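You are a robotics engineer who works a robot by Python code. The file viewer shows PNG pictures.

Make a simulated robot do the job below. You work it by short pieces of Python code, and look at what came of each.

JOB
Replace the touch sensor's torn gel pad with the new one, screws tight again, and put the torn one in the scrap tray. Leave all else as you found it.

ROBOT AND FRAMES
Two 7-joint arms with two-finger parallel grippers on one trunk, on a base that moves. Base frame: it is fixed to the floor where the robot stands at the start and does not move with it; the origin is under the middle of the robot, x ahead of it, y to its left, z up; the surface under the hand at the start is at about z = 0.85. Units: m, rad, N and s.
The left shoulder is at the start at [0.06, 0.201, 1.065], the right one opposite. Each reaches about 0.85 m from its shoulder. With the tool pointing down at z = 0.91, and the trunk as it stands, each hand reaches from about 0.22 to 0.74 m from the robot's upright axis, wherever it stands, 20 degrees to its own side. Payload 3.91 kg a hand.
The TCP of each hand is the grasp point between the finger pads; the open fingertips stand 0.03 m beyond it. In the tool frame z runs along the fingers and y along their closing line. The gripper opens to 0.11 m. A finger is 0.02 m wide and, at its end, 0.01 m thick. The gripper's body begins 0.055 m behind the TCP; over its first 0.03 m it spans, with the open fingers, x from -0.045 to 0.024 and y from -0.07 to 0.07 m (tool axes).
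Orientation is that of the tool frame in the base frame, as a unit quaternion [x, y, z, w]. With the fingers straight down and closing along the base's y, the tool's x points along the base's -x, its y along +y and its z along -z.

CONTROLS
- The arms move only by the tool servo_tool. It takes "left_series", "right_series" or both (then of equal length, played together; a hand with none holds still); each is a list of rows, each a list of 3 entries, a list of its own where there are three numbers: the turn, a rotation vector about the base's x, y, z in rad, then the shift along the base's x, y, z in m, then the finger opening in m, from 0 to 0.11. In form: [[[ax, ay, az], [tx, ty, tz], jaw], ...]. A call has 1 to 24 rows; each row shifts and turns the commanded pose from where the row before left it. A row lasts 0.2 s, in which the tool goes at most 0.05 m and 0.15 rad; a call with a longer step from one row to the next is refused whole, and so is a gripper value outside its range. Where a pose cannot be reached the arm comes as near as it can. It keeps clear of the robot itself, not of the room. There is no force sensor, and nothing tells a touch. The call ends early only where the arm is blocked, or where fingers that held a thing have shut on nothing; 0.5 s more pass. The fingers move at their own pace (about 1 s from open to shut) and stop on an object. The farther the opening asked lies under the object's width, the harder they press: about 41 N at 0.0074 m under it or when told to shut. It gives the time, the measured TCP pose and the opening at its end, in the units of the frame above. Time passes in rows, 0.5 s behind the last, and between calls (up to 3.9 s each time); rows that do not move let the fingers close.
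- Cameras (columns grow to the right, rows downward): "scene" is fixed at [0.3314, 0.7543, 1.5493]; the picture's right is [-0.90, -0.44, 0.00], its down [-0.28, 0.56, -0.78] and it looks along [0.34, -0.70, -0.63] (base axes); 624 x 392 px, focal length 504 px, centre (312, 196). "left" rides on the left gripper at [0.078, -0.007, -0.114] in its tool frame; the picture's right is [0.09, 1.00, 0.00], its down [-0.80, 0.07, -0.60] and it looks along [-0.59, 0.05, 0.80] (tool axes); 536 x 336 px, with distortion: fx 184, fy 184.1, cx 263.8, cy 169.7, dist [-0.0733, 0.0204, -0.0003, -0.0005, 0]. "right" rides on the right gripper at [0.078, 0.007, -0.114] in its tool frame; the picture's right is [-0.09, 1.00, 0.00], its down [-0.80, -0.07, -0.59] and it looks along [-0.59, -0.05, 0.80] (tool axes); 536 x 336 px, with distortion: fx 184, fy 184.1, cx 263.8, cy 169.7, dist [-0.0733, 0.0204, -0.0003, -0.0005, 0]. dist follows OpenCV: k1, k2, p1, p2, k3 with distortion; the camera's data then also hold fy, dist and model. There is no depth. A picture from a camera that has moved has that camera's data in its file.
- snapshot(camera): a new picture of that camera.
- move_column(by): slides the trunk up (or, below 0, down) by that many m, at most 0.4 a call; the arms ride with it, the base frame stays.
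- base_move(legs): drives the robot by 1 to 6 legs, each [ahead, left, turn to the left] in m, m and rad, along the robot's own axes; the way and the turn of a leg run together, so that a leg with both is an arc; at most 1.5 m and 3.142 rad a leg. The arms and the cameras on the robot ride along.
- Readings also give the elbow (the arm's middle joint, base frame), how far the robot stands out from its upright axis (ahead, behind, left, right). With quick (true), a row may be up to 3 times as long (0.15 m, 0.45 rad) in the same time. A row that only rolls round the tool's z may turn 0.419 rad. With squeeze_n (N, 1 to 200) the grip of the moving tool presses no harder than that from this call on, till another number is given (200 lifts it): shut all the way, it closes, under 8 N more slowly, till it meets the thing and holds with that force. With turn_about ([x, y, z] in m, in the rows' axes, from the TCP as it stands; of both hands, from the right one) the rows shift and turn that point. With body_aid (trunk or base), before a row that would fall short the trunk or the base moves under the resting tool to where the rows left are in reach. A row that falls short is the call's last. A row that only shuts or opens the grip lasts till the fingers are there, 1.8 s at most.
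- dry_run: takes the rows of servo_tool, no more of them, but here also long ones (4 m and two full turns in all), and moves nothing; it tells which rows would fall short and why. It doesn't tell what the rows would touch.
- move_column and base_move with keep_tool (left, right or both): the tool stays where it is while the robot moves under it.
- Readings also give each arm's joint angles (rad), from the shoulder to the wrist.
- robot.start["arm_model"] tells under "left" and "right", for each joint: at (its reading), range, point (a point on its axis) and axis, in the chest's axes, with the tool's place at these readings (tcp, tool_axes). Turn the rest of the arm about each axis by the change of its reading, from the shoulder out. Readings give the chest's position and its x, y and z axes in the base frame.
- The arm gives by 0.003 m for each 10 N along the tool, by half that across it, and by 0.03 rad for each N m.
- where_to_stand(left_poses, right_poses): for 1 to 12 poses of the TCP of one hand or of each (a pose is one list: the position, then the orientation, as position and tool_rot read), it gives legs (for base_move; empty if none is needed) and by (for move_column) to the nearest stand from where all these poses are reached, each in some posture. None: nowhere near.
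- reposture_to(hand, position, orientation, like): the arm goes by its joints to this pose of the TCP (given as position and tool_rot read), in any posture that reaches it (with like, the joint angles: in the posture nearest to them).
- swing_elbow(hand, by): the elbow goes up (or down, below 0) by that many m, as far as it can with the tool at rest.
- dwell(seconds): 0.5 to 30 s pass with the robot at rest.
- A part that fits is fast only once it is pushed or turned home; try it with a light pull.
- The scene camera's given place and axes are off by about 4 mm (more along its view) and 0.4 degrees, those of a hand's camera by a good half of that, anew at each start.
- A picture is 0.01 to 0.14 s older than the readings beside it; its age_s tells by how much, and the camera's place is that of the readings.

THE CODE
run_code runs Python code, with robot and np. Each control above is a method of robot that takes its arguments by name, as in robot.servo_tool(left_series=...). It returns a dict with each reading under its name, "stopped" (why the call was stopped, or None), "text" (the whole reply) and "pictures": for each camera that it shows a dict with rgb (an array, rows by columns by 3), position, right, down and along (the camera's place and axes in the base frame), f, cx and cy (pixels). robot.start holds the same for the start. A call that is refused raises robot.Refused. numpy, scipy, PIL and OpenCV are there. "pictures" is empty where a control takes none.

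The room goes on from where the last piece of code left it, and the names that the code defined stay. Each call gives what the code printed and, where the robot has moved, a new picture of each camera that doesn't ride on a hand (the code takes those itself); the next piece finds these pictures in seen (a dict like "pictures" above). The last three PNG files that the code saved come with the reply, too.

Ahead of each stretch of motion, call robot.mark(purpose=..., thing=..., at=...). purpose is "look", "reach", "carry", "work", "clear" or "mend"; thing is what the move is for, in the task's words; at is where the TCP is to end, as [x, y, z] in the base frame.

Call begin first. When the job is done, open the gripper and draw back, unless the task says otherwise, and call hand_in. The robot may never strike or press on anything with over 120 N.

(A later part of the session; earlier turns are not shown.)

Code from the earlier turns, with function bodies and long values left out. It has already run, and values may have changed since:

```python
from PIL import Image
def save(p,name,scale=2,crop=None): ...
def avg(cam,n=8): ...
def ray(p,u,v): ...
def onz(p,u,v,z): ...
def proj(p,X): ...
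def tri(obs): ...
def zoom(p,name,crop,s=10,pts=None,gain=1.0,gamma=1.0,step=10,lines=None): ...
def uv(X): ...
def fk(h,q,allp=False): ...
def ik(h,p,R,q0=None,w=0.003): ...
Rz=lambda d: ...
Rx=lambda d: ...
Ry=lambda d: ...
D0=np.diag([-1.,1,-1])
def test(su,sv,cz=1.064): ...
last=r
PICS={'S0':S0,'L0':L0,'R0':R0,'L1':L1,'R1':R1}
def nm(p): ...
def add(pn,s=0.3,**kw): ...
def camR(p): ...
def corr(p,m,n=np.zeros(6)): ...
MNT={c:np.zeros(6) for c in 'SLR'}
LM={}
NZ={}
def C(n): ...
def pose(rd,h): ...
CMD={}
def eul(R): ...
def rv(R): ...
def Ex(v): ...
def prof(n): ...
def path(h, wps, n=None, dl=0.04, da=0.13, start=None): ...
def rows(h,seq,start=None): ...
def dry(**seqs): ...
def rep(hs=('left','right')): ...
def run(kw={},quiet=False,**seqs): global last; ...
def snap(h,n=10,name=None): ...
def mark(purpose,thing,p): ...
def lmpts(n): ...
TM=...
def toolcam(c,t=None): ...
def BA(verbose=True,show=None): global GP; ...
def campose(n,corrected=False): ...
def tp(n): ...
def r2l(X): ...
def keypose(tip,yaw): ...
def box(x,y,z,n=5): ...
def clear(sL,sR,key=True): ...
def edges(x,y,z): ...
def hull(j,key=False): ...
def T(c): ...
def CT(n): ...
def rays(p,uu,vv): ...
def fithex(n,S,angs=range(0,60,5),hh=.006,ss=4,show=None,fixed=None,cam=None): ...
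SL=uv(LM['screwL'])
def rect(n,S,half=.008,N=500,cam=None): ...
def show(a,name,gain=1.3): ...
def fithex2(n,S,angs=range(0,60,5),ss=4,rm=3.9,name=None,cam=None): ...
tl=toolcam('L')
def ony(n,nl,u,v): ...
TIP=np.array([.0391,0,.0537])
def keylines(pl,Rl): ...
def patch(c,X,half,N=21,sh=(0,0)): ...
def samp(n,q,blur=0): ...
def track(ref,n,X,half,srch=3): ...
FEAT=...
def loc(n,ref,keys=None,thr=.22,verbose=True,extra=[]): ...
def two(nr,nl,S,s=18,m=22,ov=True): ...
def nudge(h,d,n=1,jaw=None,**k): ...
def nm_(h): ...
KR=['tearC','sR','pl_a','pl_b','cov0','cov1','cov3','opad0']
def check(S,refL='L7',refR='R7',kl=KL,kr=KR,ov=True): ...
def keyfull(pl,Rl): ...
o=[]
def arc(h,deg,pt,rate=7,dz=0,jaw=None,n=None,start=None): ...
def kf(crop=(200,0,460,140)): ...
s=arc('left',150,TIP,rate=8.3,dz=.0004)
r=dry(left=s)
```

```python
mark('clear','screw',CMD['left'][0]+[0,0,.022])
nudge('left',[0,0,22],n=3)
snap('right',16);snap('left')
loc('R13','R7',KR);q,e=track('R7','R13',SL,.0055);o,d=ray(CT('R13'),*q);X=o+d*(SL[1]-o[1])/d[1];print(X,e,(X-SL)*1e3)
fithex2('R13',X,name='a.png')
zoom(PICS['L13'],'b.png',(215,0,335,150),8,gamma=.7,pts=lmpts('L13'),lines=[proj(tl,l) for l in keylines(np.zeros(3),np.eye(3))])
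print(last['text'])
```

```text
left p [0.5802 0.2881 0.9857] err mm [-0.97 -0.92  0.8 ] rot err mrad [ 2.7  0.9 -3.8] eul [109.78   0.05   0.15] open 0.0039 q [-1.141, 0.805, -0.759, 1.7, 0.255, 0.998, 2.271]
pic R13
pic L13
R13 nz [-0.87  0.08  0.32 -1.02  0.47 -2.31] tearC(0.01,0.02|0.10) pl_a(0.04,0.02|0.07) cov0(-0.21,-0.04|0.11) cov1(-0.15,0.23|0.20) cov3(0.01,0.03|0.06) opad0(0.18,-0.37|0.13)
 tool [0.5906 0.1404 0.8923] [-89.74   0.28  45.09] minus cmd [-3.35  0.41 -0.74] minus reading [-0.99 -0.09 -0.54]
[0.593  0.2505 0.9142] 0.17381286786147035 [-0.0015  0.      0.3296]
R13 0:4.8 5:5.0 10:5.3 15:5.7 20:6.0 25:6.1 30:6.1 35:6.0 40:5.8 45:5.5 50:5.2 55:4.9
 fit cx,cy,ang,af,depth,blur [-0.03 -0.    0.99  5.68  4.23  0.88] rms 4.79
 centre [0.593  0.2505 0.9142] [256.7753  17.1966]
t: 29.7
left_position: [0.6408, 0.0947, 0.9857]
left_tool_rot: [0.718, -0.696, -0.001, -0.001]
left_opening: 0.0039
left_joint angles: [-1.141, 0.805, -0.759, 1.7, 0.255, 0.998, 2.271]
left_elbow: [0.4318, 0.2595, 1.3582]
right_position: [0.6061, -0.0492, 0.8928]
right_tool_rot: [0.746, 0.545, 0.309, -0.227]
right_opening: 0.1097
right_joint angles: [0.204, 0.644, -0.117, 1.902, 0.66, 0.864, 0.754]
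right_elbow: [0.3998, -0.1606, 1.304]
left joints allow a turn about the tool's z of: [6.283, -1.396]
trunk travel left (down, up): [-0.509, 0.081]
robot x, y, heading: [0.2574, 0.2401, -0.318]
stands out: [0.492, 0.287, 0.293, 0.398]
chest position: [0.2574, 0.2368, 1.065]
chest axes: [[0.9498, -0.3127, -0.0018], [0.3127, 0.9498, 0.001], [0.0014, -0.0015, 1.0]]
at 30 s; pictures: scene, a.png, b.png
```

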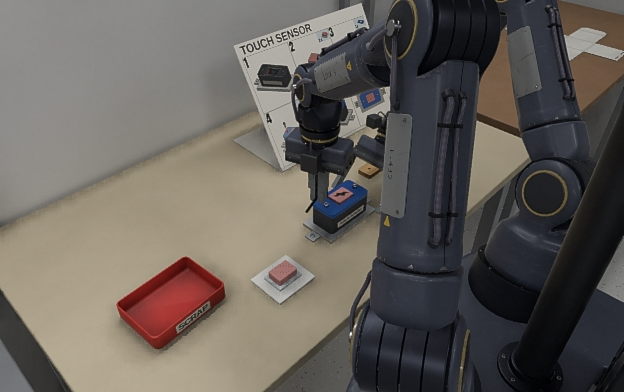

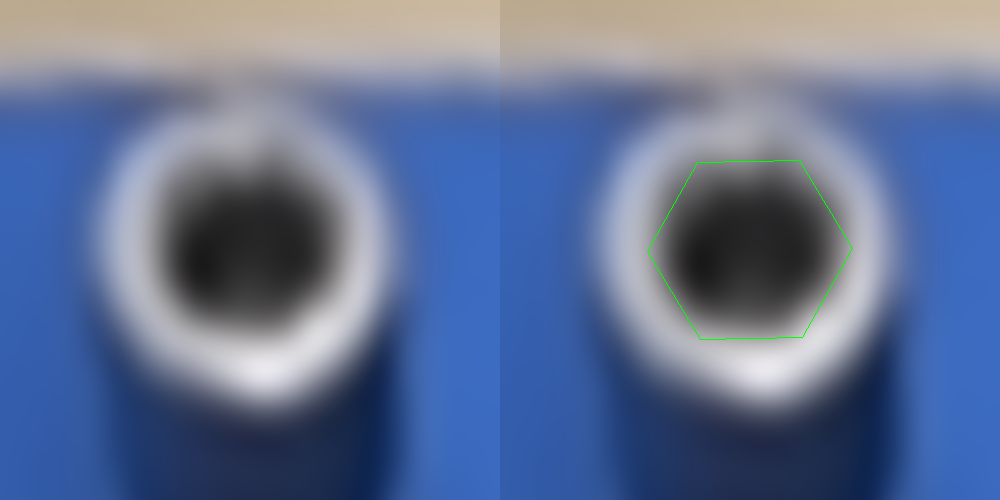

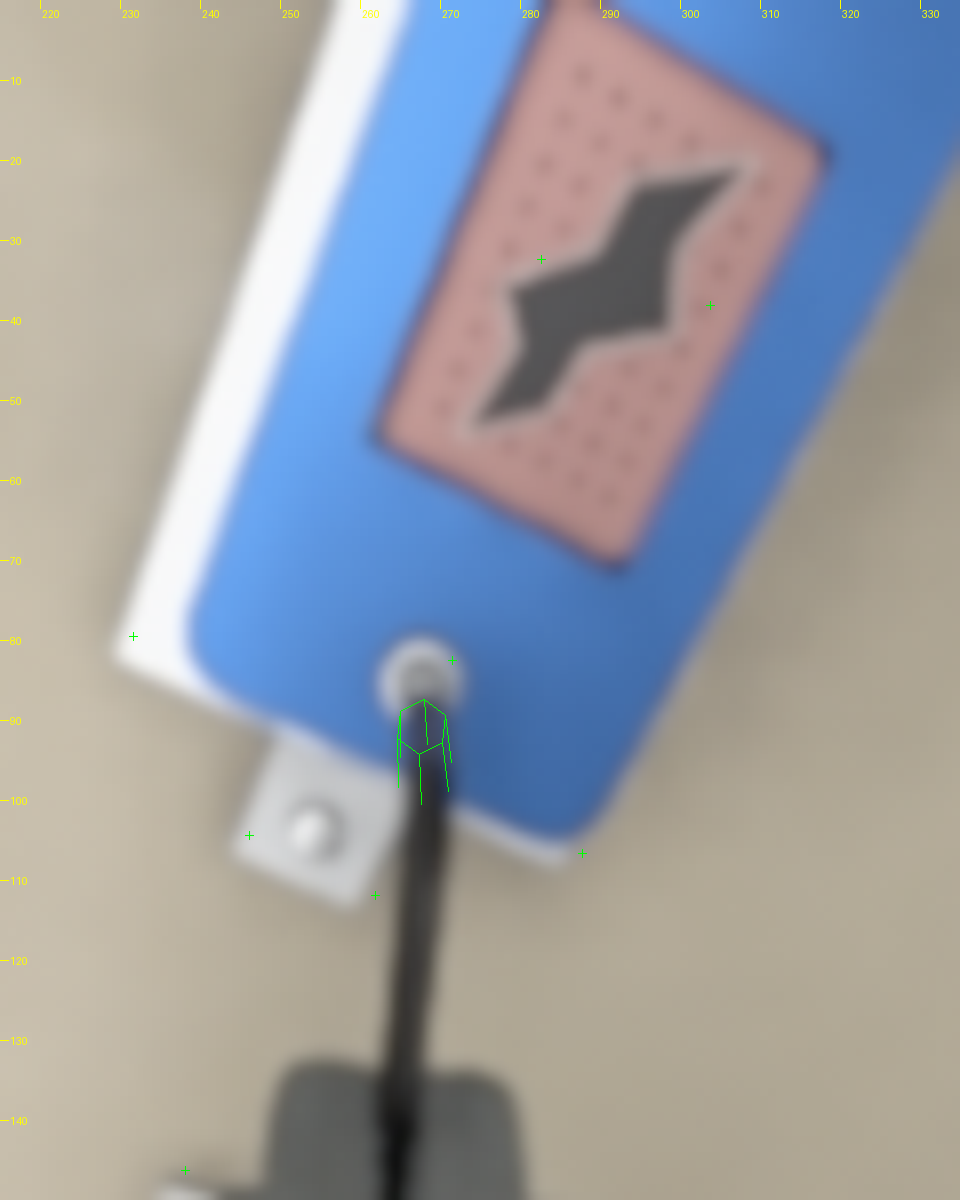

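```python
add('L13',tear=(278.1,35.7),tear2=(299.3,41.5),pl_d=(228.8,82.6),tabL_d=(243.6,106.7),tabL_c=(259.2,113.8),pl_c=(285.3,108.7))
for c in 'LR':
    ns=[n for n in PICS if n[0]==c];A=np.vstack([np.hstack([PICS[n]['tR'],np.eye(3)]) for n in ns]);b=np.concatenate([PICS[n]['position']-PICS[n]['tp'] for n in ns])
    x=np.linalg.lstsq(A,b,rcond=None)[0];print(c,x*1e3,np.std(A@x-b)*1e3)
    R0_=Ex(TM[c][3:]);b=np.concatenate([rv(camR(PICS[n])@(PICS[n]['tR']@R0_).T) for n in ns]);x=np.linalg.lstsq(A,b,rcond=None)[0];print(c,'rot',x*1e3,np.std(A@x-b)*1e3)
def corr(p,m,n=np.zeros(6)):
    R=camR(p);pos=np.array(p['position'])+m[:3]+n[:3]
    R=Ex(n[3:]+m[3:])@R
    q=dict(p);q.update(position=pos,right=R[:,0],down=R[:,1],along=R[:,2]);return q
for c in MNT: MNT[c]=np.zeros(6)
for n in list(NZ): NZ[n]=np.zeros(6)
BA(show=['screwR','screwL','hole1','hole2','restA_c1','pl_b','tear','pad_a','card_a'])
```

```text
L [  77.2352   -6.8442 -114.605    -0.2305    1.3199   -1.418 ] 0.7566297938531876
L rot [-2.7489 -4.4372 -1.8176  0.0624 -0.6974 -0.422 ] 1.2348259962142054
R [  77.3122    6.884  -113.0943   -0.2596   -1.2487    1.7749] 0.4591652757269074
R rot [ 1.0074 -0.745  -2.0449  0.5126 -0.0265 -1.007 ] 1.3890352848436767
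L0 px rms 0.31 camnoise [ 0.26 -0.23  0.69 -1.41 -0.3  -0.54] tool-reading [-0.11 -0.27 -0.07 -2.17 -0.85 -0.36]
L1 px rms 0.24 camnoise [ 0.15 -0.37  0.26 -0.27  1.42  0.47] tool-reading [-0.53 -0.07 -0.2  -2.57 -0.86 -0.82]
L13 px rms 0.17 camnoise [-0.78 -0.92 -0.38 -2.73 -0.63 -0.46] tool-reading [ 0.03  0.06  0.08 -0.34  2.64 -0.64]
L2 px rms 0.36 camnoise [ 0.31  1.13 -0.21  1.95 -0.85 -0.13] tool-reading [0.02 0.3  0.11 2.4  0.3  1.35]
L4 px rms 0.13 camnoise [-0.11  0.44 -0.3  -0.03  0.44 -0.42] tool-reading [0.03 0.   0.13 2.12 0.51 1.7 ]
L7 px rms 0.21 camnoise [-0.03  0.06  0.21  1.82  0.71  0.88] tool-reading [ 0.38  0.61  0.03 -0.07 -1.43 -0.32]
R0 px rms 0.22 camnoise [-0.26  0.12  0.07 -1.09  0.86  1.19] tool-reading [ 0.36 -0.33 -0.06  0.75 -0.89 -1.52]
R1 px rms 0.23 camnoise [-1.01  0.54 -0.13  2.16  2.81 -0.84] tool-reading [-0.71 -0.26 -0.6  -0.24  4.17  2.31]
R2 px rms 0.16 camnoise [ 0.28 -0.57 -0.52 -1.04 -1.35 -0.25] tool-reading [-1.13  0.17  0.62  0.21  1.46 -0.54]
R3 px rms 0.16 camnoise [ 0.19 -0.36 -0.28 -0.67 -0.15  0.23] tool-reading [ 0.4   0.13 -0.22  0.42 -0.07 -0.6 ]
R4 px rms 0.18 camnoise [-0.32  0.67  0.09  1.24 -0.43  0.01] tool-reading [ 0.36 -0.17  0.24 -0.25  0.91  0.53]
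R7 px rms 0.10 camnoise [ 1.33 -0.24  1.12 -0.09 -0.68 -0.51] tool-reading [ 0.37 -0.08 -0.16  0.62 -1.47  0.49]
L [-0.1  -0.05 -0.01 -0.19 -0.13 -0.05 -0.4  -0.06 -0.03 -0.23 -0.01  0.02] [ 0.06  0.07  0.05  0.05  0.07 -0.08 -0.07  0.11]
R [-0.04  0.29 -0.07  0.28 -0.04  0.21 -0.01 -0.01 -0.21 -0.38  0.01  0.22] [ 0.01 -0.07 -0.03 -0.04 -0.03  0.01  0.13 -0.04]
rms 0.6306007978792452 GP [  9.3851   0.9798  29.9765  23.3172 -63.7757  25.2521  46.0832   0.      -0.    ]
S [-0.9483  1.5903  0.517  -2.9199  2.6442 -0.5211] None
L [-0.1192 -1.2668  2.9889 -1.461   2.9048 -0.9757] [ 0.0774 -0.0066 -0.1162 -0.5105 -0.4694  1.4286]
R [-0.7124  0.9725 -0.5928 -0.0553  0.7336 -0.9706] [ 0.0789  0.0072 -0.1145 -0.4802 -0.5259  1.5991]
screwR [0.5931 0.1647 0.9137]
screwL [0.5931 0.2504 0.9136]
hole1 [ 0.653  -0.002   0.8618]
hole2 [0.6532 0.0379 0.8617]
restA_c1 [ 0.5528 -0.0576  0.8619]
pl_b [0.5533 0.1373 0.8563]
tear [0.6024 0.2106 0.9149]
pad_a [0.5691 0.3863 0.8752]
card_a [0.5928 0.363  0.855 ]
at 30 s; pictures: none, as the robot has not moved
```

```python
SL=uv(LM['screwL']);SR=uv(LM['screwR'])
OFFL=np.array([-.0012,-.0017,.0016])
pk,Rk=keypose(SR+[0,0,.004]-OFFL,-60)
tip0=CMD['left'][0]+CMD['left'][1]@TIP;tip1=pk+Rk@TIP
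def swing(t0,y0,t1,y1,n,zmid=None):
    o=[]
    for s in prof(n):
        f=np.clip(s/.85,0,1);f=f*f*(3-2*f);g_=np.clip((s-.7)/.3,0,1)
        t=t0+f*(t1-t0);t[2]=t0[2]+g_*(t1[2]-t0[2]);o.append([*keypose(t,y0+s*(y1-y0)),0.])
    return o
sL=swing(tip0,110,tip1,-60,22)
RV2=Rx(48)@Rz(-90)@D0
sR=path('right',[([.595,.058,.908],RV2,.11)],n=8)
clear(sL,sR);clear([[*keypose(SR-[0,0,.003],y),0.] for y in range(-60,121,15)],[sR[-1]])
r=dry(left=sL,right=sR+[sR[-1]]*14)
```

```text
hands/left-sensor/right-sensor/right-table mm
 [[ 70  76  86  94 100 108 113 114 112 112 101  87  76  67  58  47  36  30  29  29  31  32]
 [ 16  16  16  16  16  16  16  16  16  16  16  16  16  16  16  14  11   9   6   4   2   1]
 [ 24  24  25  32  42  53  62  67  67  67  67  67  67  67  67  67  67  67  67  67  67  67]
 [ 15  17  19  22  24  27  29  29  29  29  29  29  29  29  29  29  29  29  29  29  29  29]]
hands/left-sensor/right-sensor/right-table mm
 [[30 27 30 44 53 60 72 58 51 49 52 49 51]
 [ 0  0  0  0  0  0  0  0  0  0  0  0  0]
 [67 67 67 67 67 67 67 67 67 67 67 67 67]
 [29 29 29 29 29 29 29 29 29 29 29 29 29]]
every row is in reach
at 30 s; pictures: scene
```

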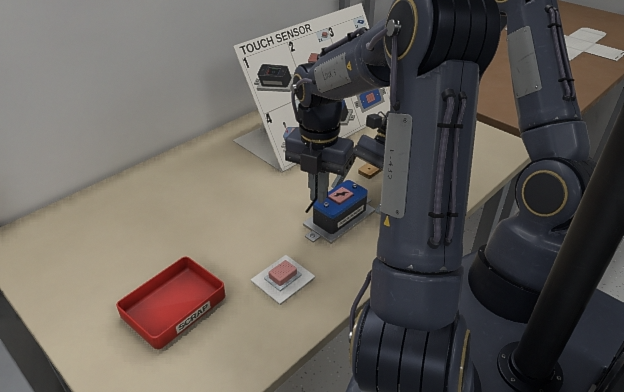

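```python
sL=swing(tip0,110,tip1+[0,0,.002],-60,22)
mark('reach','screw',sL[-1][0])
run(left=sL,right=sR)
KL2=['tearC','sL','pl_c','pl_d','pl_b','opad0','opad1','opad2','opad3','cov0','cov2','cov3']
KR2=['pl_a','pl_b','cov0','cov1','boltR']
FEAT['boltR']=(uv(LM['boltR']),.007)
e=check(SR,kl=KL2,kr=KR2);kf((150,0,420,190));save(PICS[nm_('L')],'c.png',2)
```

```text
left p [0.6131 0.1329 0.9731] err mm [-0.67  0.34  1.25] rot err mrad [ 3.7 -1.4 -1.2] eul [-60.07  -0.08   0.21] open 0.0039 q [-0.778, 1.059, 0.031, 1.148, -0.291, 1.204, -0.105]
right p [0.5922 0.0581 0.9081] err mm [-2.75  0.06  0.1 ] rot err mrad [ 0.2 -2.4  5.2] eul [-89.7    0.13  48.01] open 0.1097 q [0.353, 0.618, -0.175, 1.768, 0.588, 1.103, 0.691]
pic R14
pic L14
L14 nz [-0.41  1.16  0.33 -0.29 -0.04  0.93] tearC(-0.02,-0.20|0.17) pl_b(0.03,0.35|0.17)
 tool [0.613  0.1329 0.9732] [-60.04  -0.09  -0.13] minus cmd [-0.8   0.35  1.34] minus reading [-0.13  0.01  0.08]
tip-socket mm [0.51 1.94 5.63]
 tool [0.5923 0.0586 0.9074] [-89.69   0.12  47.85] minus cmd [-2.71  0.6  -0.65] minus reading [ 0.04  0.55 -0.75]
at 35 s; pictures: scene, a.png, b.png, c.png
```

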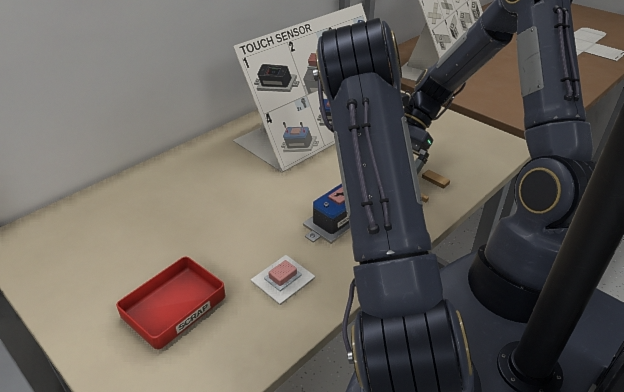

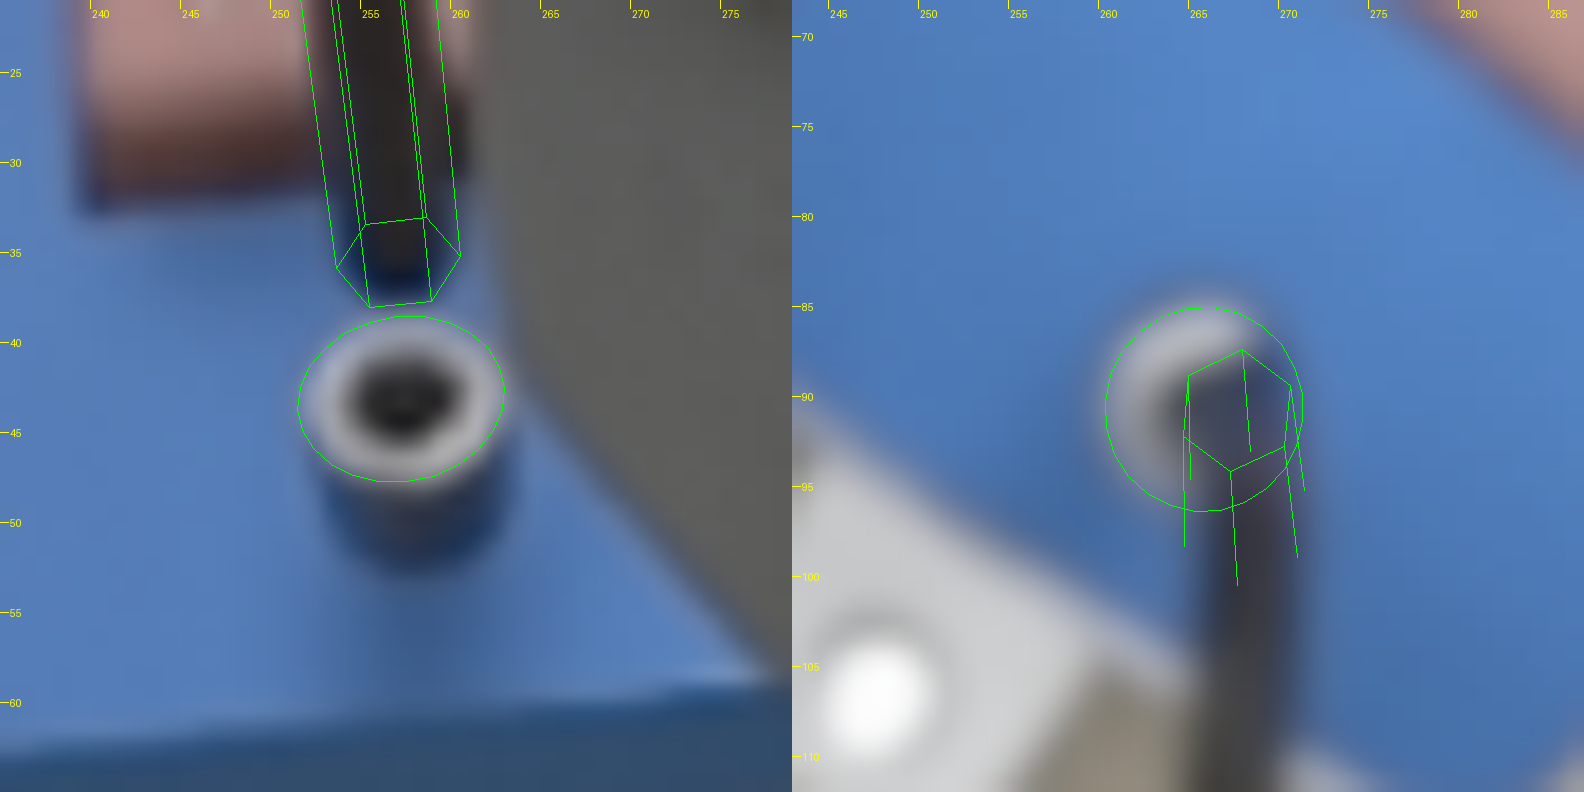

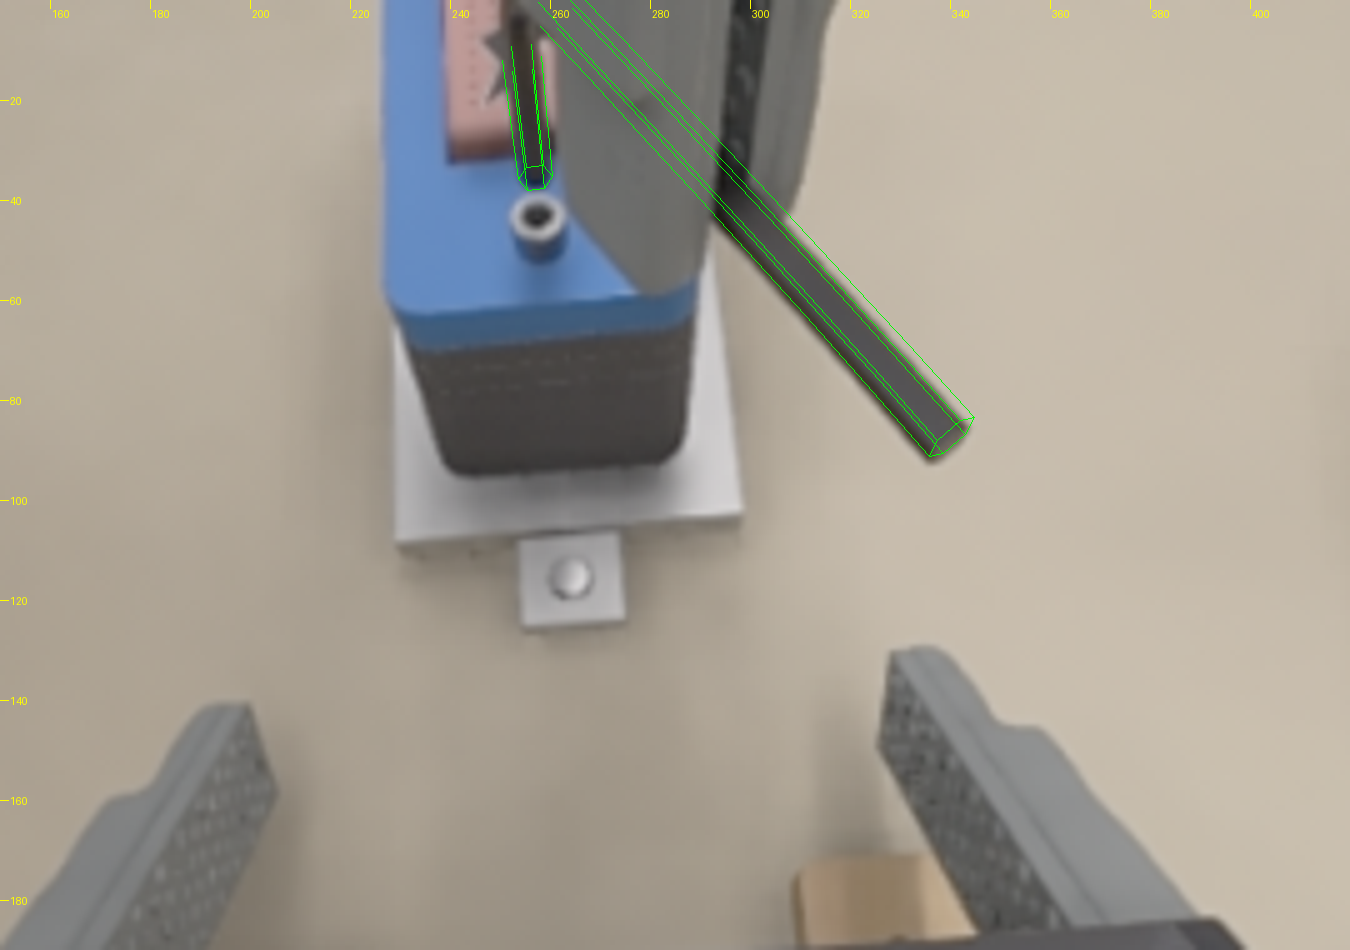

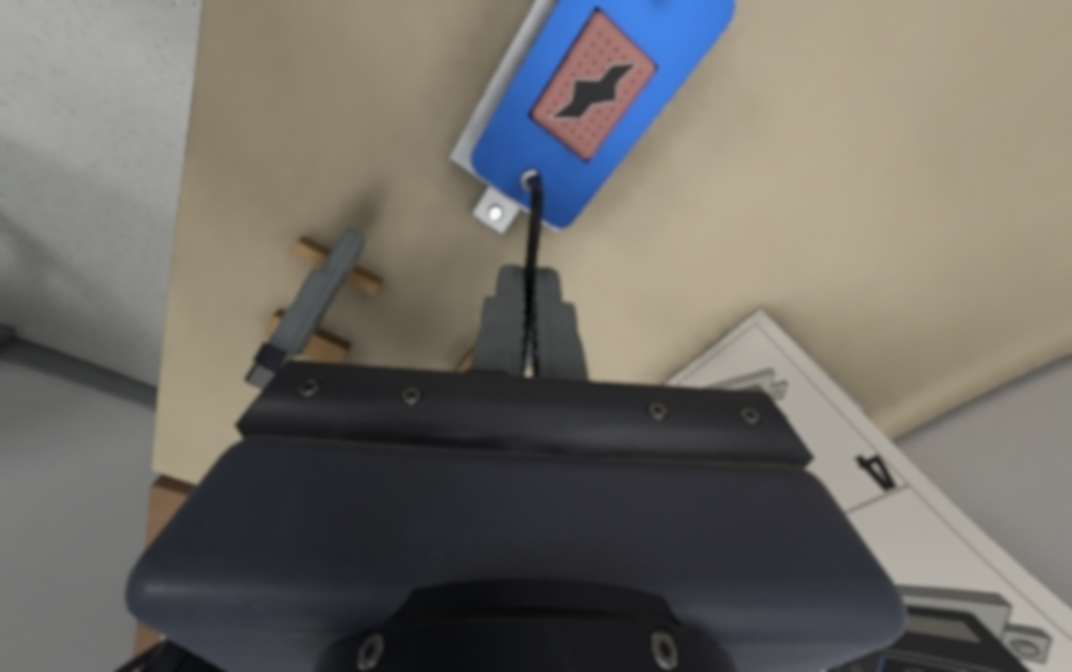

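```python
mark('reach','screw',CMD['left'][0]+[-.0006,-.0018,-.009])
nudge('left',[-.6,-1.8,-4.8],n=2)
KL2+=['boltR'];e=check(SR,refL='L14',refR='R14',kl=KL2,kr=KR2)
```

```text
left p [0.6122 0.1298 0.9681] err mm [-0.98 -0.89  1.05] rot err mrad [ 4.4  0.4 -1.2] eul [-60.07   0.02   0.25] open 0.0039 q [-0.782, 1.066, 0.03, 1.154, -0.291, 1.194, -0.099]
pic R15
pic L15
L15 nz [-1.37  0.73 -0.31  0.98 -0.35  0.67] tearC(-0.06,-0.02|0.05) pl_b(-0.04,0.01|0.08) opad0(-0.09,-0.05|0.08) opad1(-0.03,0.15|0.05) opad2(0.04,-0.02|0.05) cov0(0.14,-0.00|0.08) boltR(0.15,-0.04|0.07)
 tool [0.6117 0.1314 0.9687] [-60.02  -0.    -0.02] minus cmd [-1.56  0.69  1.62] minus reading [-0.58  1.58  0.57]
tip-socket mm [-0.95  0.57  1.21]
 tool [0.5922 0.0586 0.9073] [-89.67   0.09  47.86] minus cmd [-2.76  0.59 -0.66] minus reading [ 0.09  0.56 -0.76]
at 36 s; pictures: scene, a.png
```

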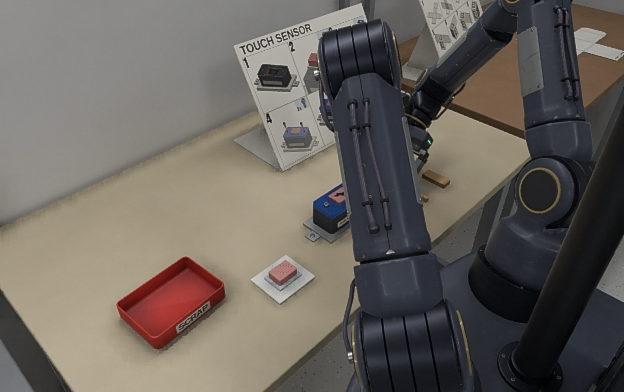

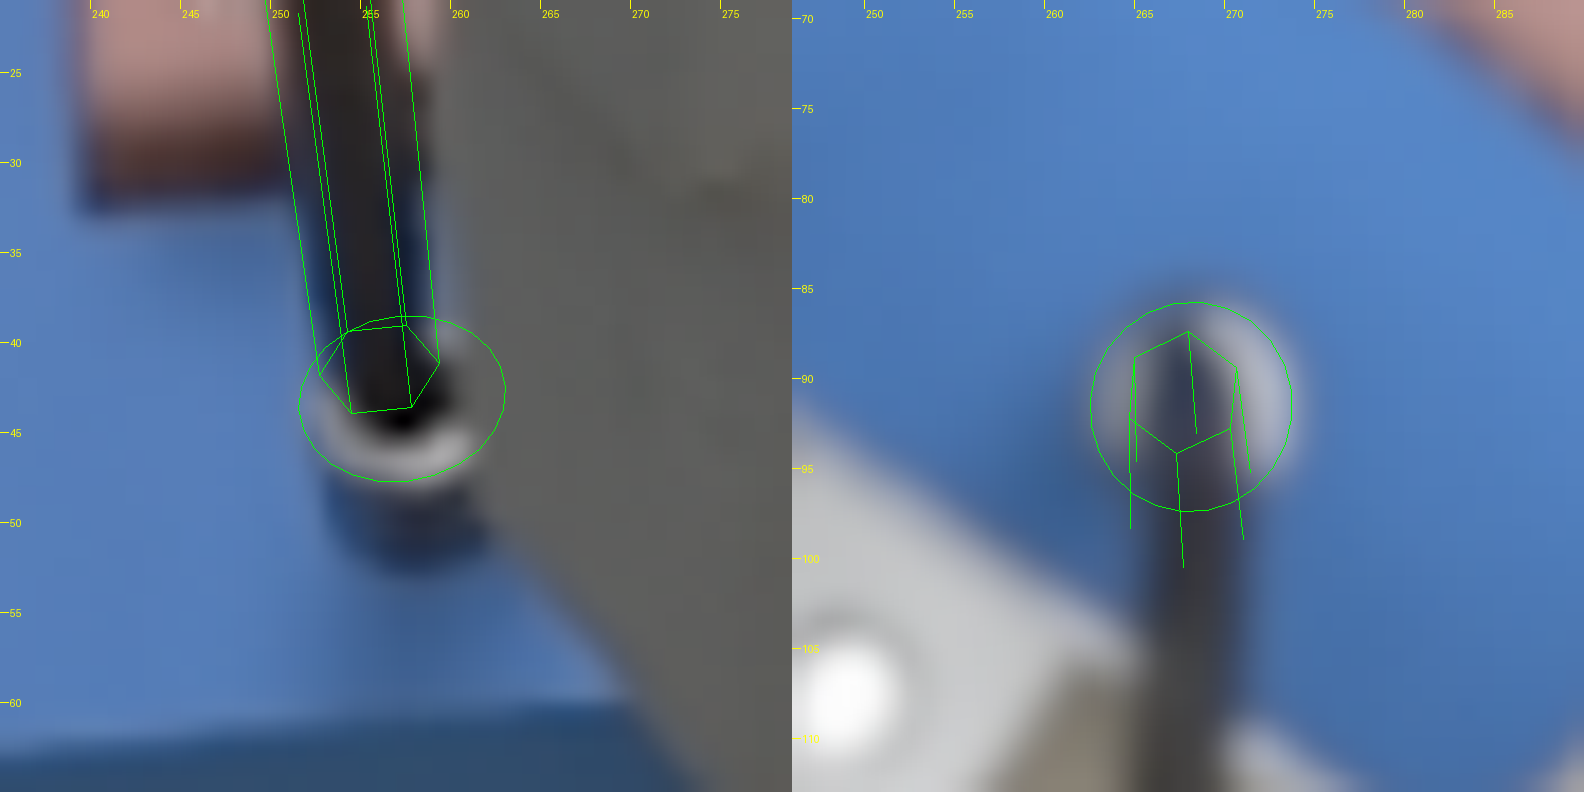

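```python
nudge('left',[.7,-.55,-.8]);e=check(SR,refL='L14',refR='R14',kl=KL2,kr=KR2)
if np.linalg.norm(e[:2])<.0005:
    nudge('left',[-e[0]*500,-e[1]*500,-3.4-e[2]*1e3],n=2);e=check(SR,refL='L14',refR='R14',kl=KL2,kr=KR2);kf((150,0,420,140))
```

```text
left p [0.6132 0.1298 0.9671] err mm [-0.73 -0.35  0.85] rot err mrad [ 3.7 -1.4 -1.2] eul [-60.07  -0.08   0.21] open 0.0039 q [-0.78, 1.073, 0.03, 1.147, -0.291, 1.194, -0.099]
pic R16
pic L16
L16 nz [ 0.99  0.11  0.3   0.02 -0.87  1.26] tearC(-0.00,0.02|0.06) pl_b(0.02,0.00|0.04) opad0(-0.03,-0.02|0.05) opad1(-0.06,0.23|0.08) opad2(0.00,-0.07|0.03) cov0(0.28,0.01|0.10) boltR(-0.01,0.03|0.14)
 tool [0.6127 0.1302 0.9674] [-60.    -0.07  -0.1 ] minus cmd [-1.17  0.01  1.17] minus reading [-0.44  0.36  0.31]
tip-socket mm [ 0.2  -0.73 -0.12]
 tool [0.5923 0.0584 0.9074] [-89.7    0.11  47.86] minus cmd [-2.67  0.41 -0.57] minus reading [ 0.05  0.44 -0.57]
at 37 s; pictures: scene, a.png
```

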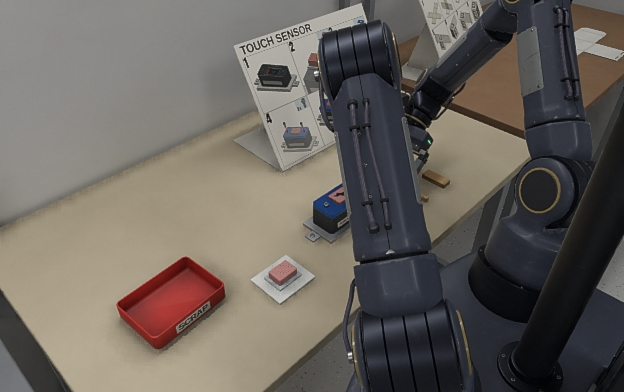

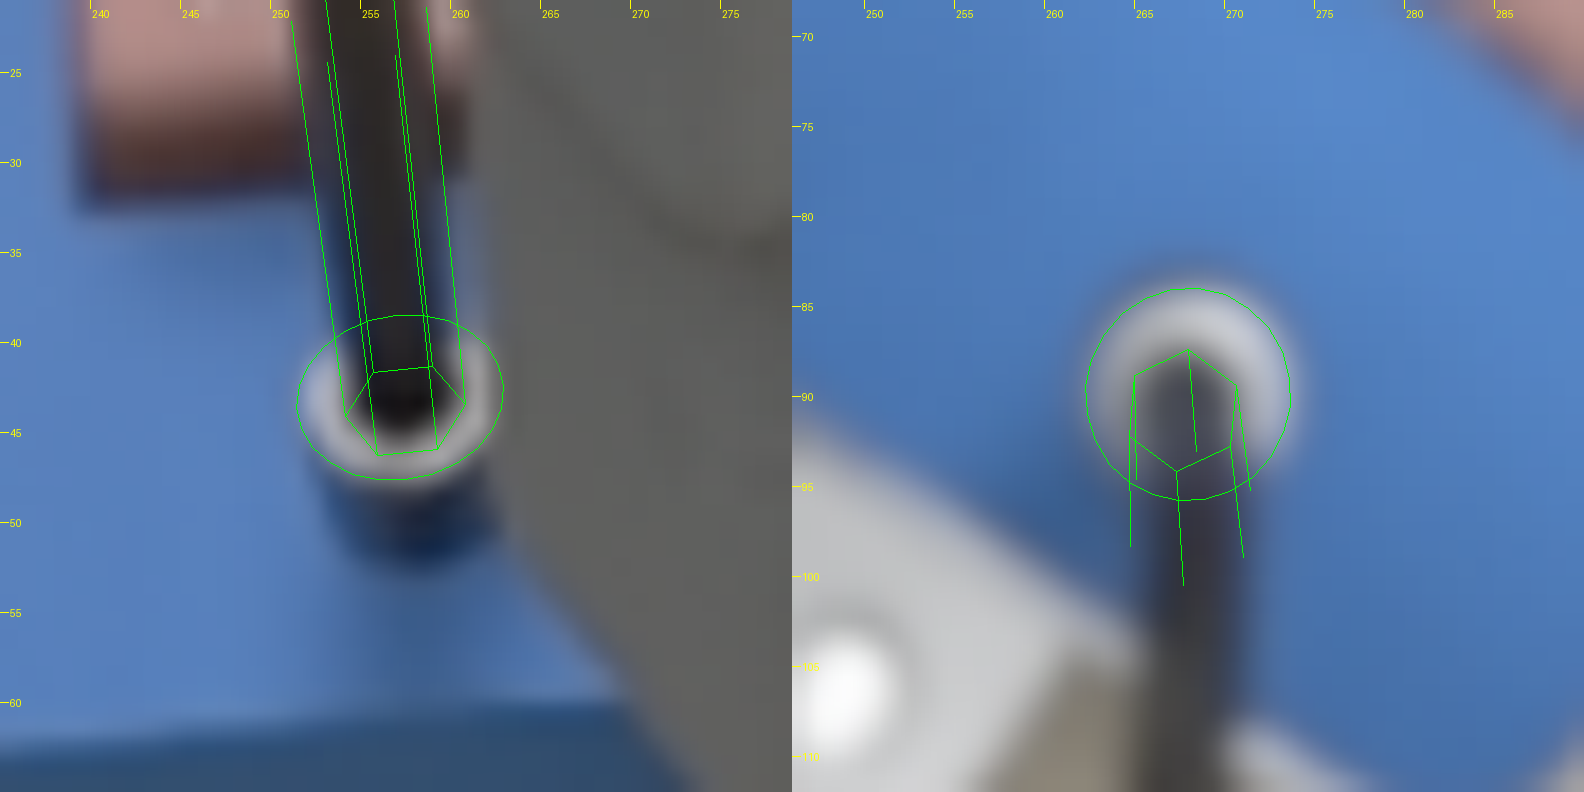

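```python
nudge('left',[0,.2,-3.4],n=2);e=check(SR,refL='L14',refR='R14',kl=KL2,kr=KR2);kf((150,0,420,140))
```

```text
left p [0.6141 0.1294 0.9649] err mm [ 0.15 -1.    2.05] rot err mrad [ 1.9 -0.7 -1.2] eul [-60.07  -0.04   0.11] open 0.0039 q [-0.78, 1.073, 0.03, 1.152, -0.293, 1.185, -0.099]
pic R17
pic L17
L17 nz [ 0.15  0.18 -0.03 -0.62 -1.19  1.15] tearC(-0.01,-0.01|0.06) pl_b(0.06,0.03|0.04) opad0(-0.01,-0.13|0.05) opad1(-0.15,0.07|0.05) opad2(0.03,-0.04|0.05) cov0(0.25,0.05|0.10) boltR(-0.09,0.11|0.14)
 tool [0.6126 0.1301 0.965 ] [-59.99  -0.16  -0.08] minus cmd [-1.3  -0.27  2.18] minus reading [-1.45  0.73  0.13]
tip-socket mm [ 0.14 -0.8  -2.52]
 tool [0.5923 0.0584 0.9075] [-89.7    0.11  47.86] minus cmd [-2.69  0.41 -0.54] minus reading [ 0.04  0.45 -0.64]
at 37 s; pictures: scene, a.png, b.png
```

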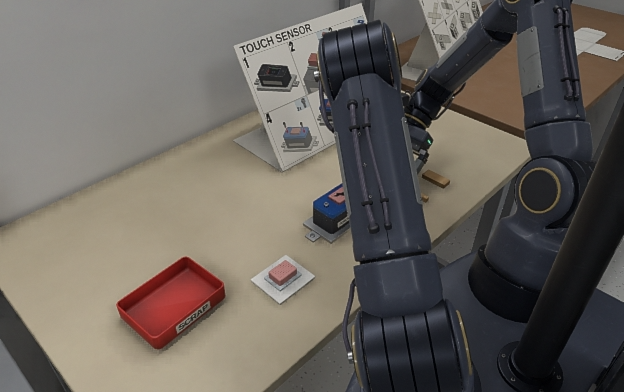

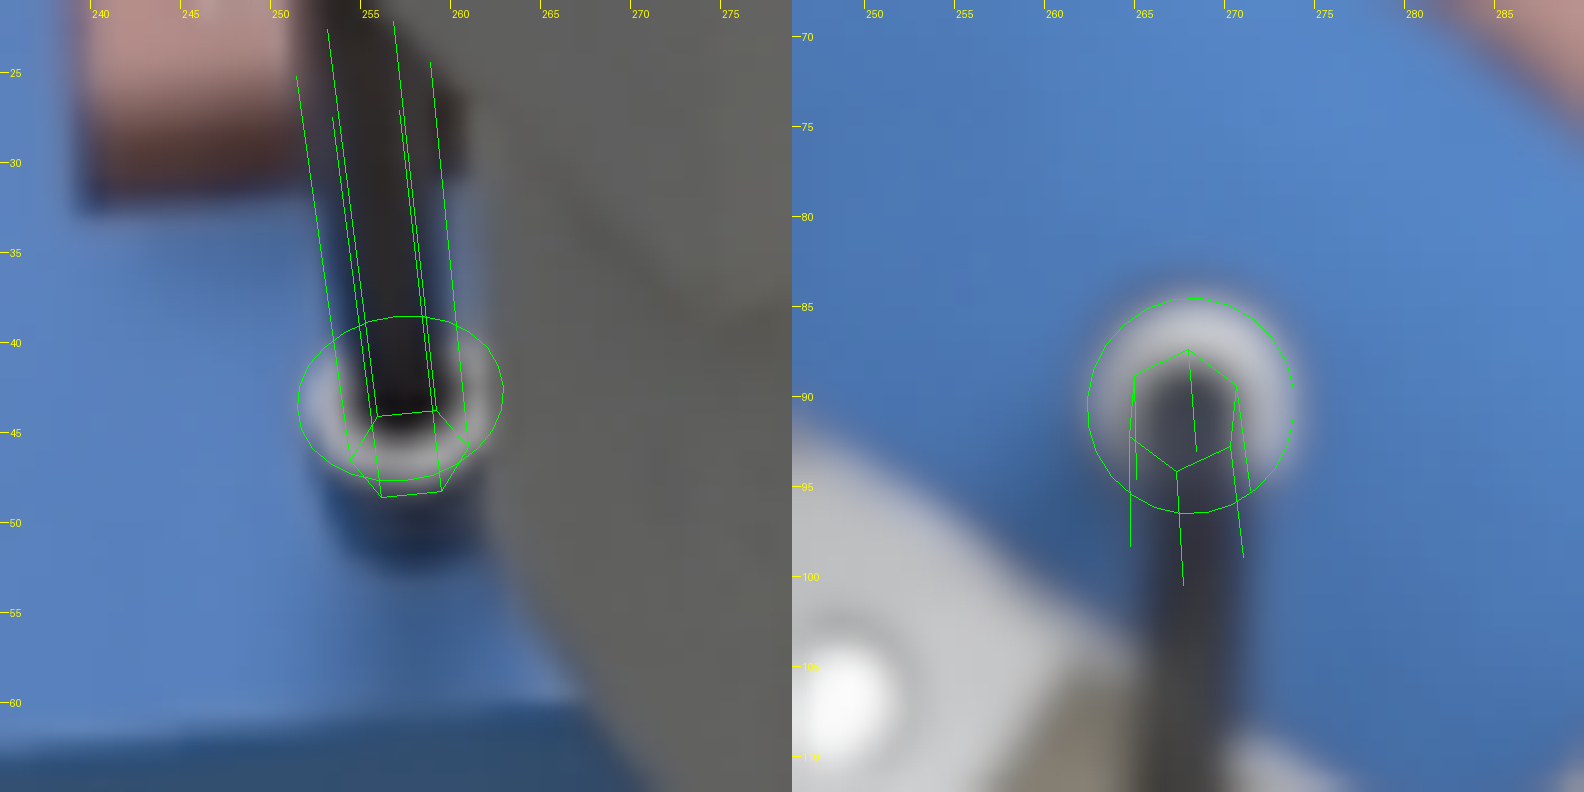

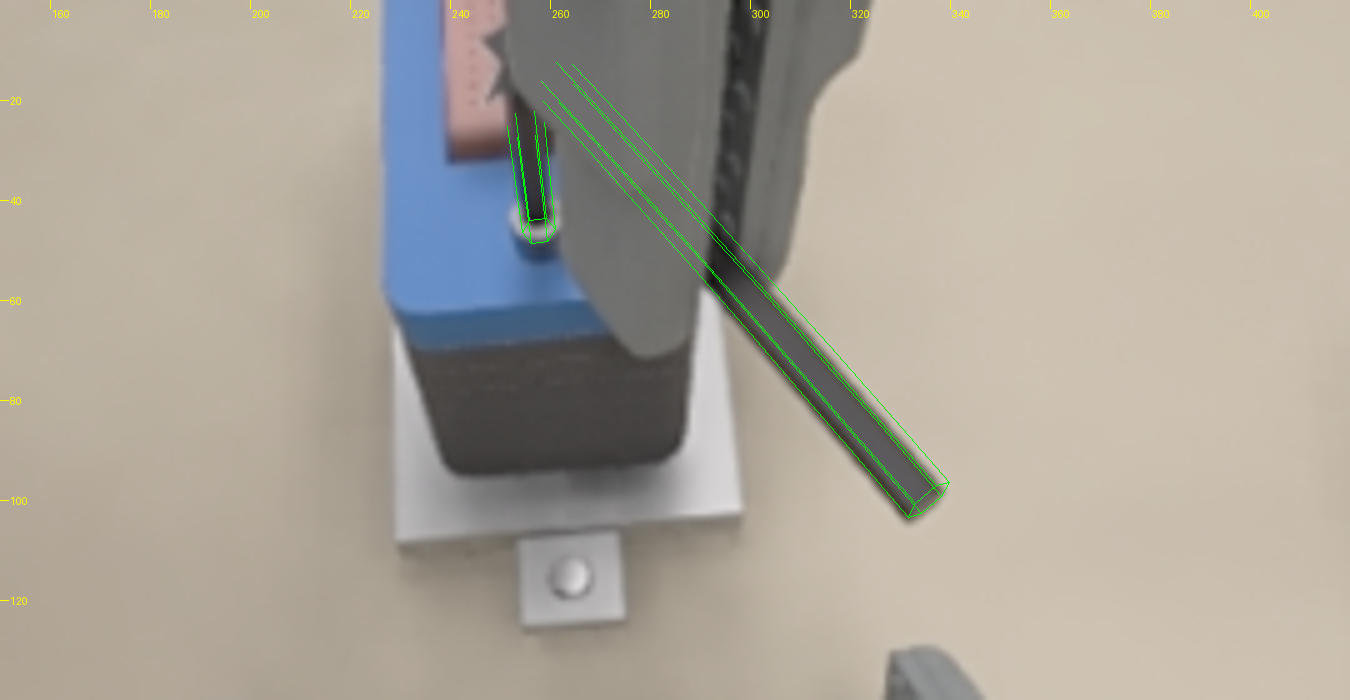

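```python
s=arc('left',14,TIP,rate=5)
mark('work','screw',arc('left',170,TIP)[-1][0])
run(left=s);e=check(SR,refL='L14',refR='R14',kl=KL2,kr=KR2);kf((150,0,420,140))
```

```text
left p [0.621  0.1351 0.9654] err mm [-0.49 -1.    2.55] rot err mrad [-5.3  3.4 -7.4] eul [-46.42   0.2   -0.31] open 0.0039 q [-0.785, 1.07, -0.019, 1.148, -0.244, 1.176, 0.091]
pic R18
pic L18
L18 nz [ 0.72  0.76  2.15 -1.29 -0.53  1.22] tearC(-0.07,0.03|0.06) pl_b(-0.07,0.04|0.07) opad0(-0.02,-0.12|0.08) opad1(0.12,0.06|0.06) opad2(-0.01,-0.06|0.08) cov0(0.71,-0.75|0.20) boltR(0.03,0.16|0.08)
 tool [0.6204 0.136  0.9654] [-46.41  -0.02  -0.53] minus cmd [-1.09 -0.13  2.55] minus reading [-0.6   0.87 -0.  ]
tip-socket mm [ 0.43 -0.88 -2.32]
 tool [0.5923 0.0583 0.9074] [-89.71   0.12  47.86] minus cmd [-2.68  0.34 -0.63] minus reading [ 0.01  0.47 -0.53]
at 38 s; pictures: scene, a.png, b.png
```

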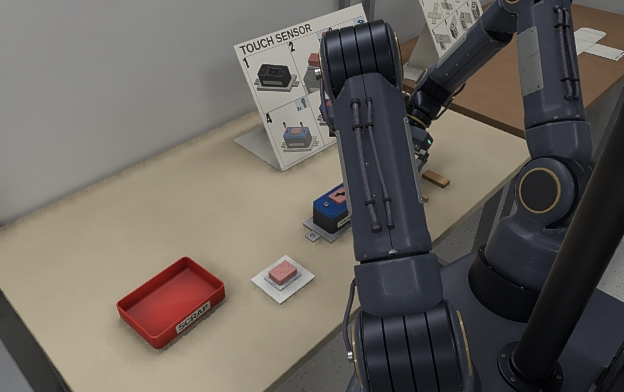

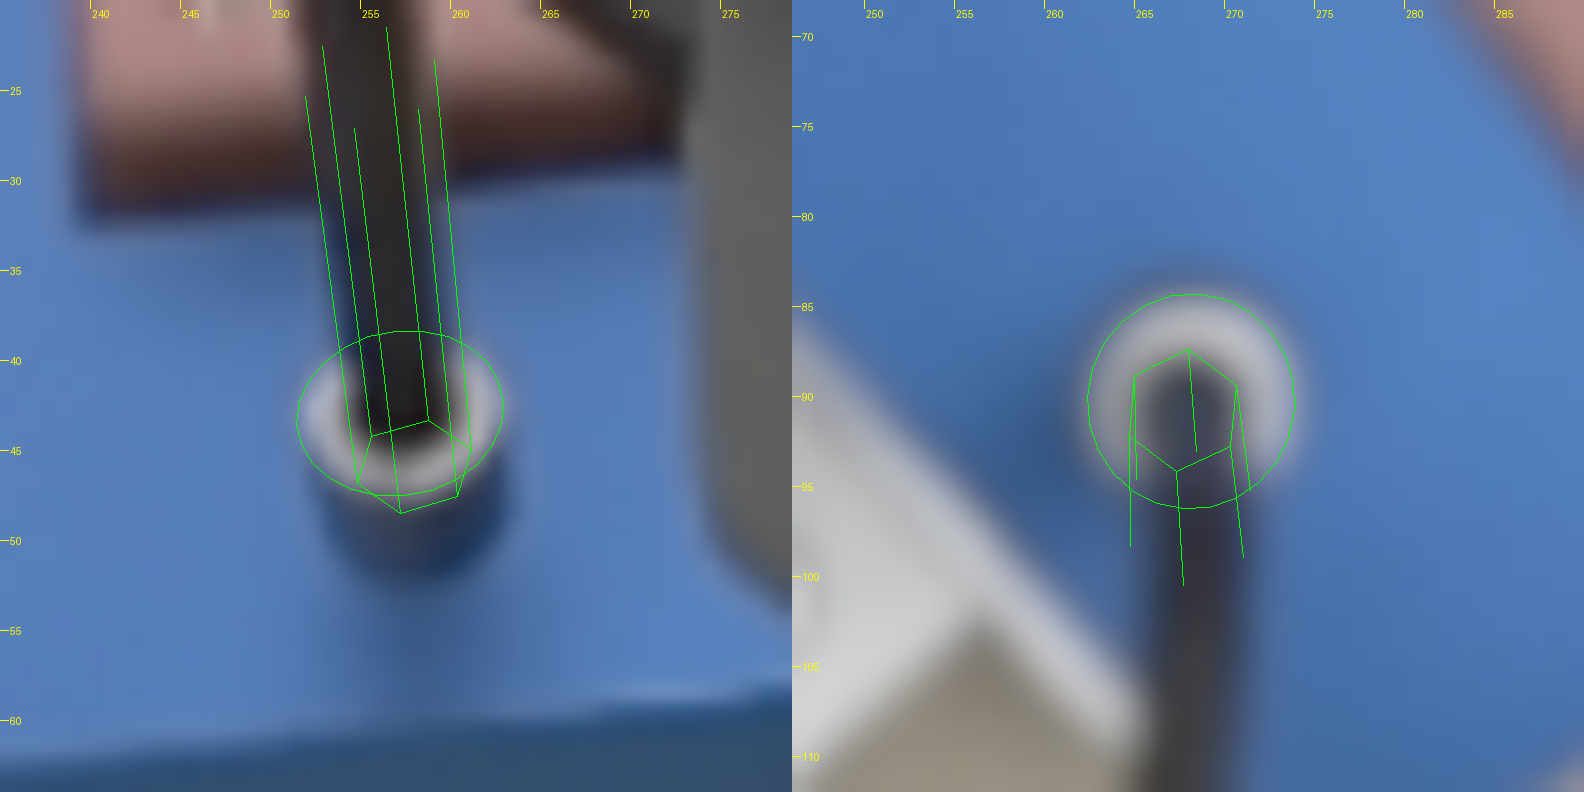

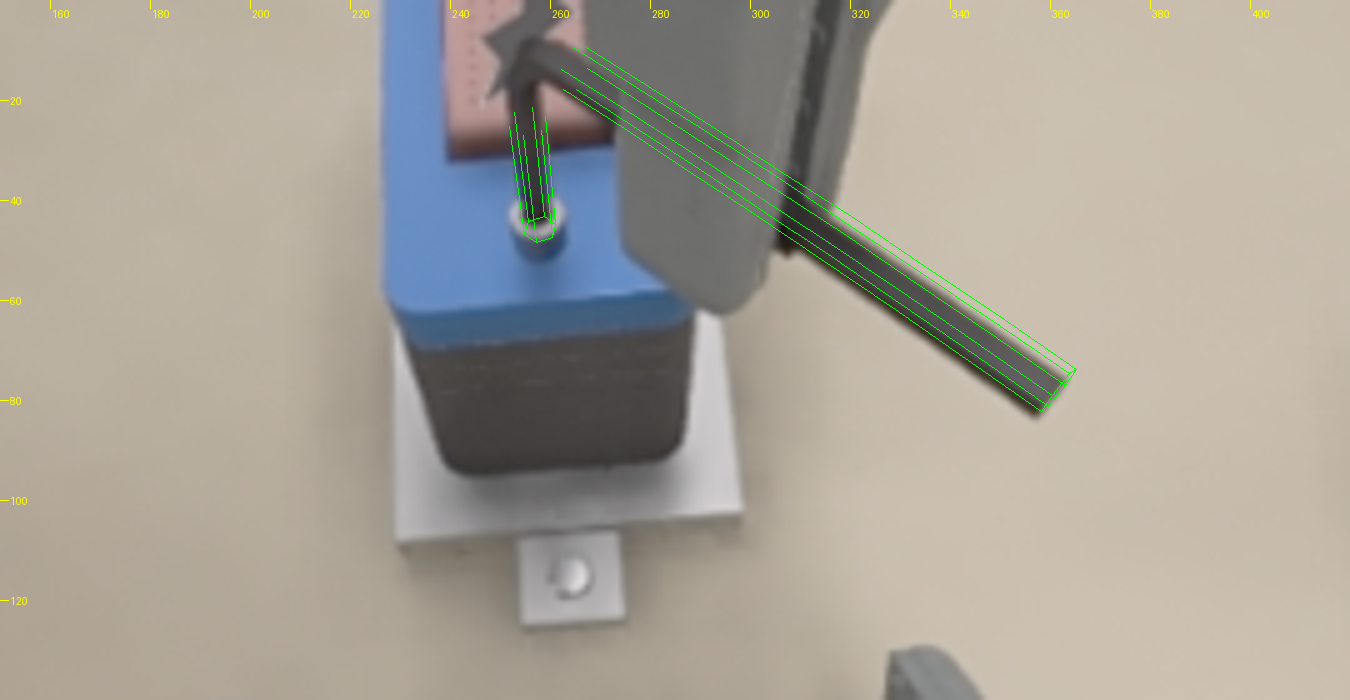

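```python
s=arc('left',156,TIP,rate=8.3,dz=.0006)
r=dry(left=s)
if 'every row' in r['text']:
    run(left=s);e=check(SR,refL='L14',refR='R14',kl=['pl_b','pl_a','boltR','cov0','cov1','opad0','opad1','opad2'],kr=KR2);kf((150,0,420,140))
```

```text
every row is in reach
left p [0.5796 0.2023 0.9639] err mm [-1.44  1.3   0.45] rot err mrad [11.6  1.  -1. ] eul [109.94   0.06   0.67] open 0.0039 q [-1.18, 0.998, -0.698, 1.499, 0.339, 1.054, 2.396]
pic R19
pic L19
L19 nz [-0.24 -1.14 -0.03 -0.4   0.11  0.11] pl_b(0.01,-0.02|0.13)
 tool [0.5809 0.2009 0.9654] [109.93   0.43   0.76] minus cmd [-0.06 -0.1   1.96] minus reading [ 1.38 -1.4   1.51]
tip-socket mm [ 0.79  0.15 -2.62]
 tool [0.5922 0.0587 0.9074] [-89.66   0.11  47.86] minus cmd [-2.78  0.68 -0.58] minus reading [ 0.1   0.56 -0.88]
at 43 s; pictures: scene, a.png, b.png
```

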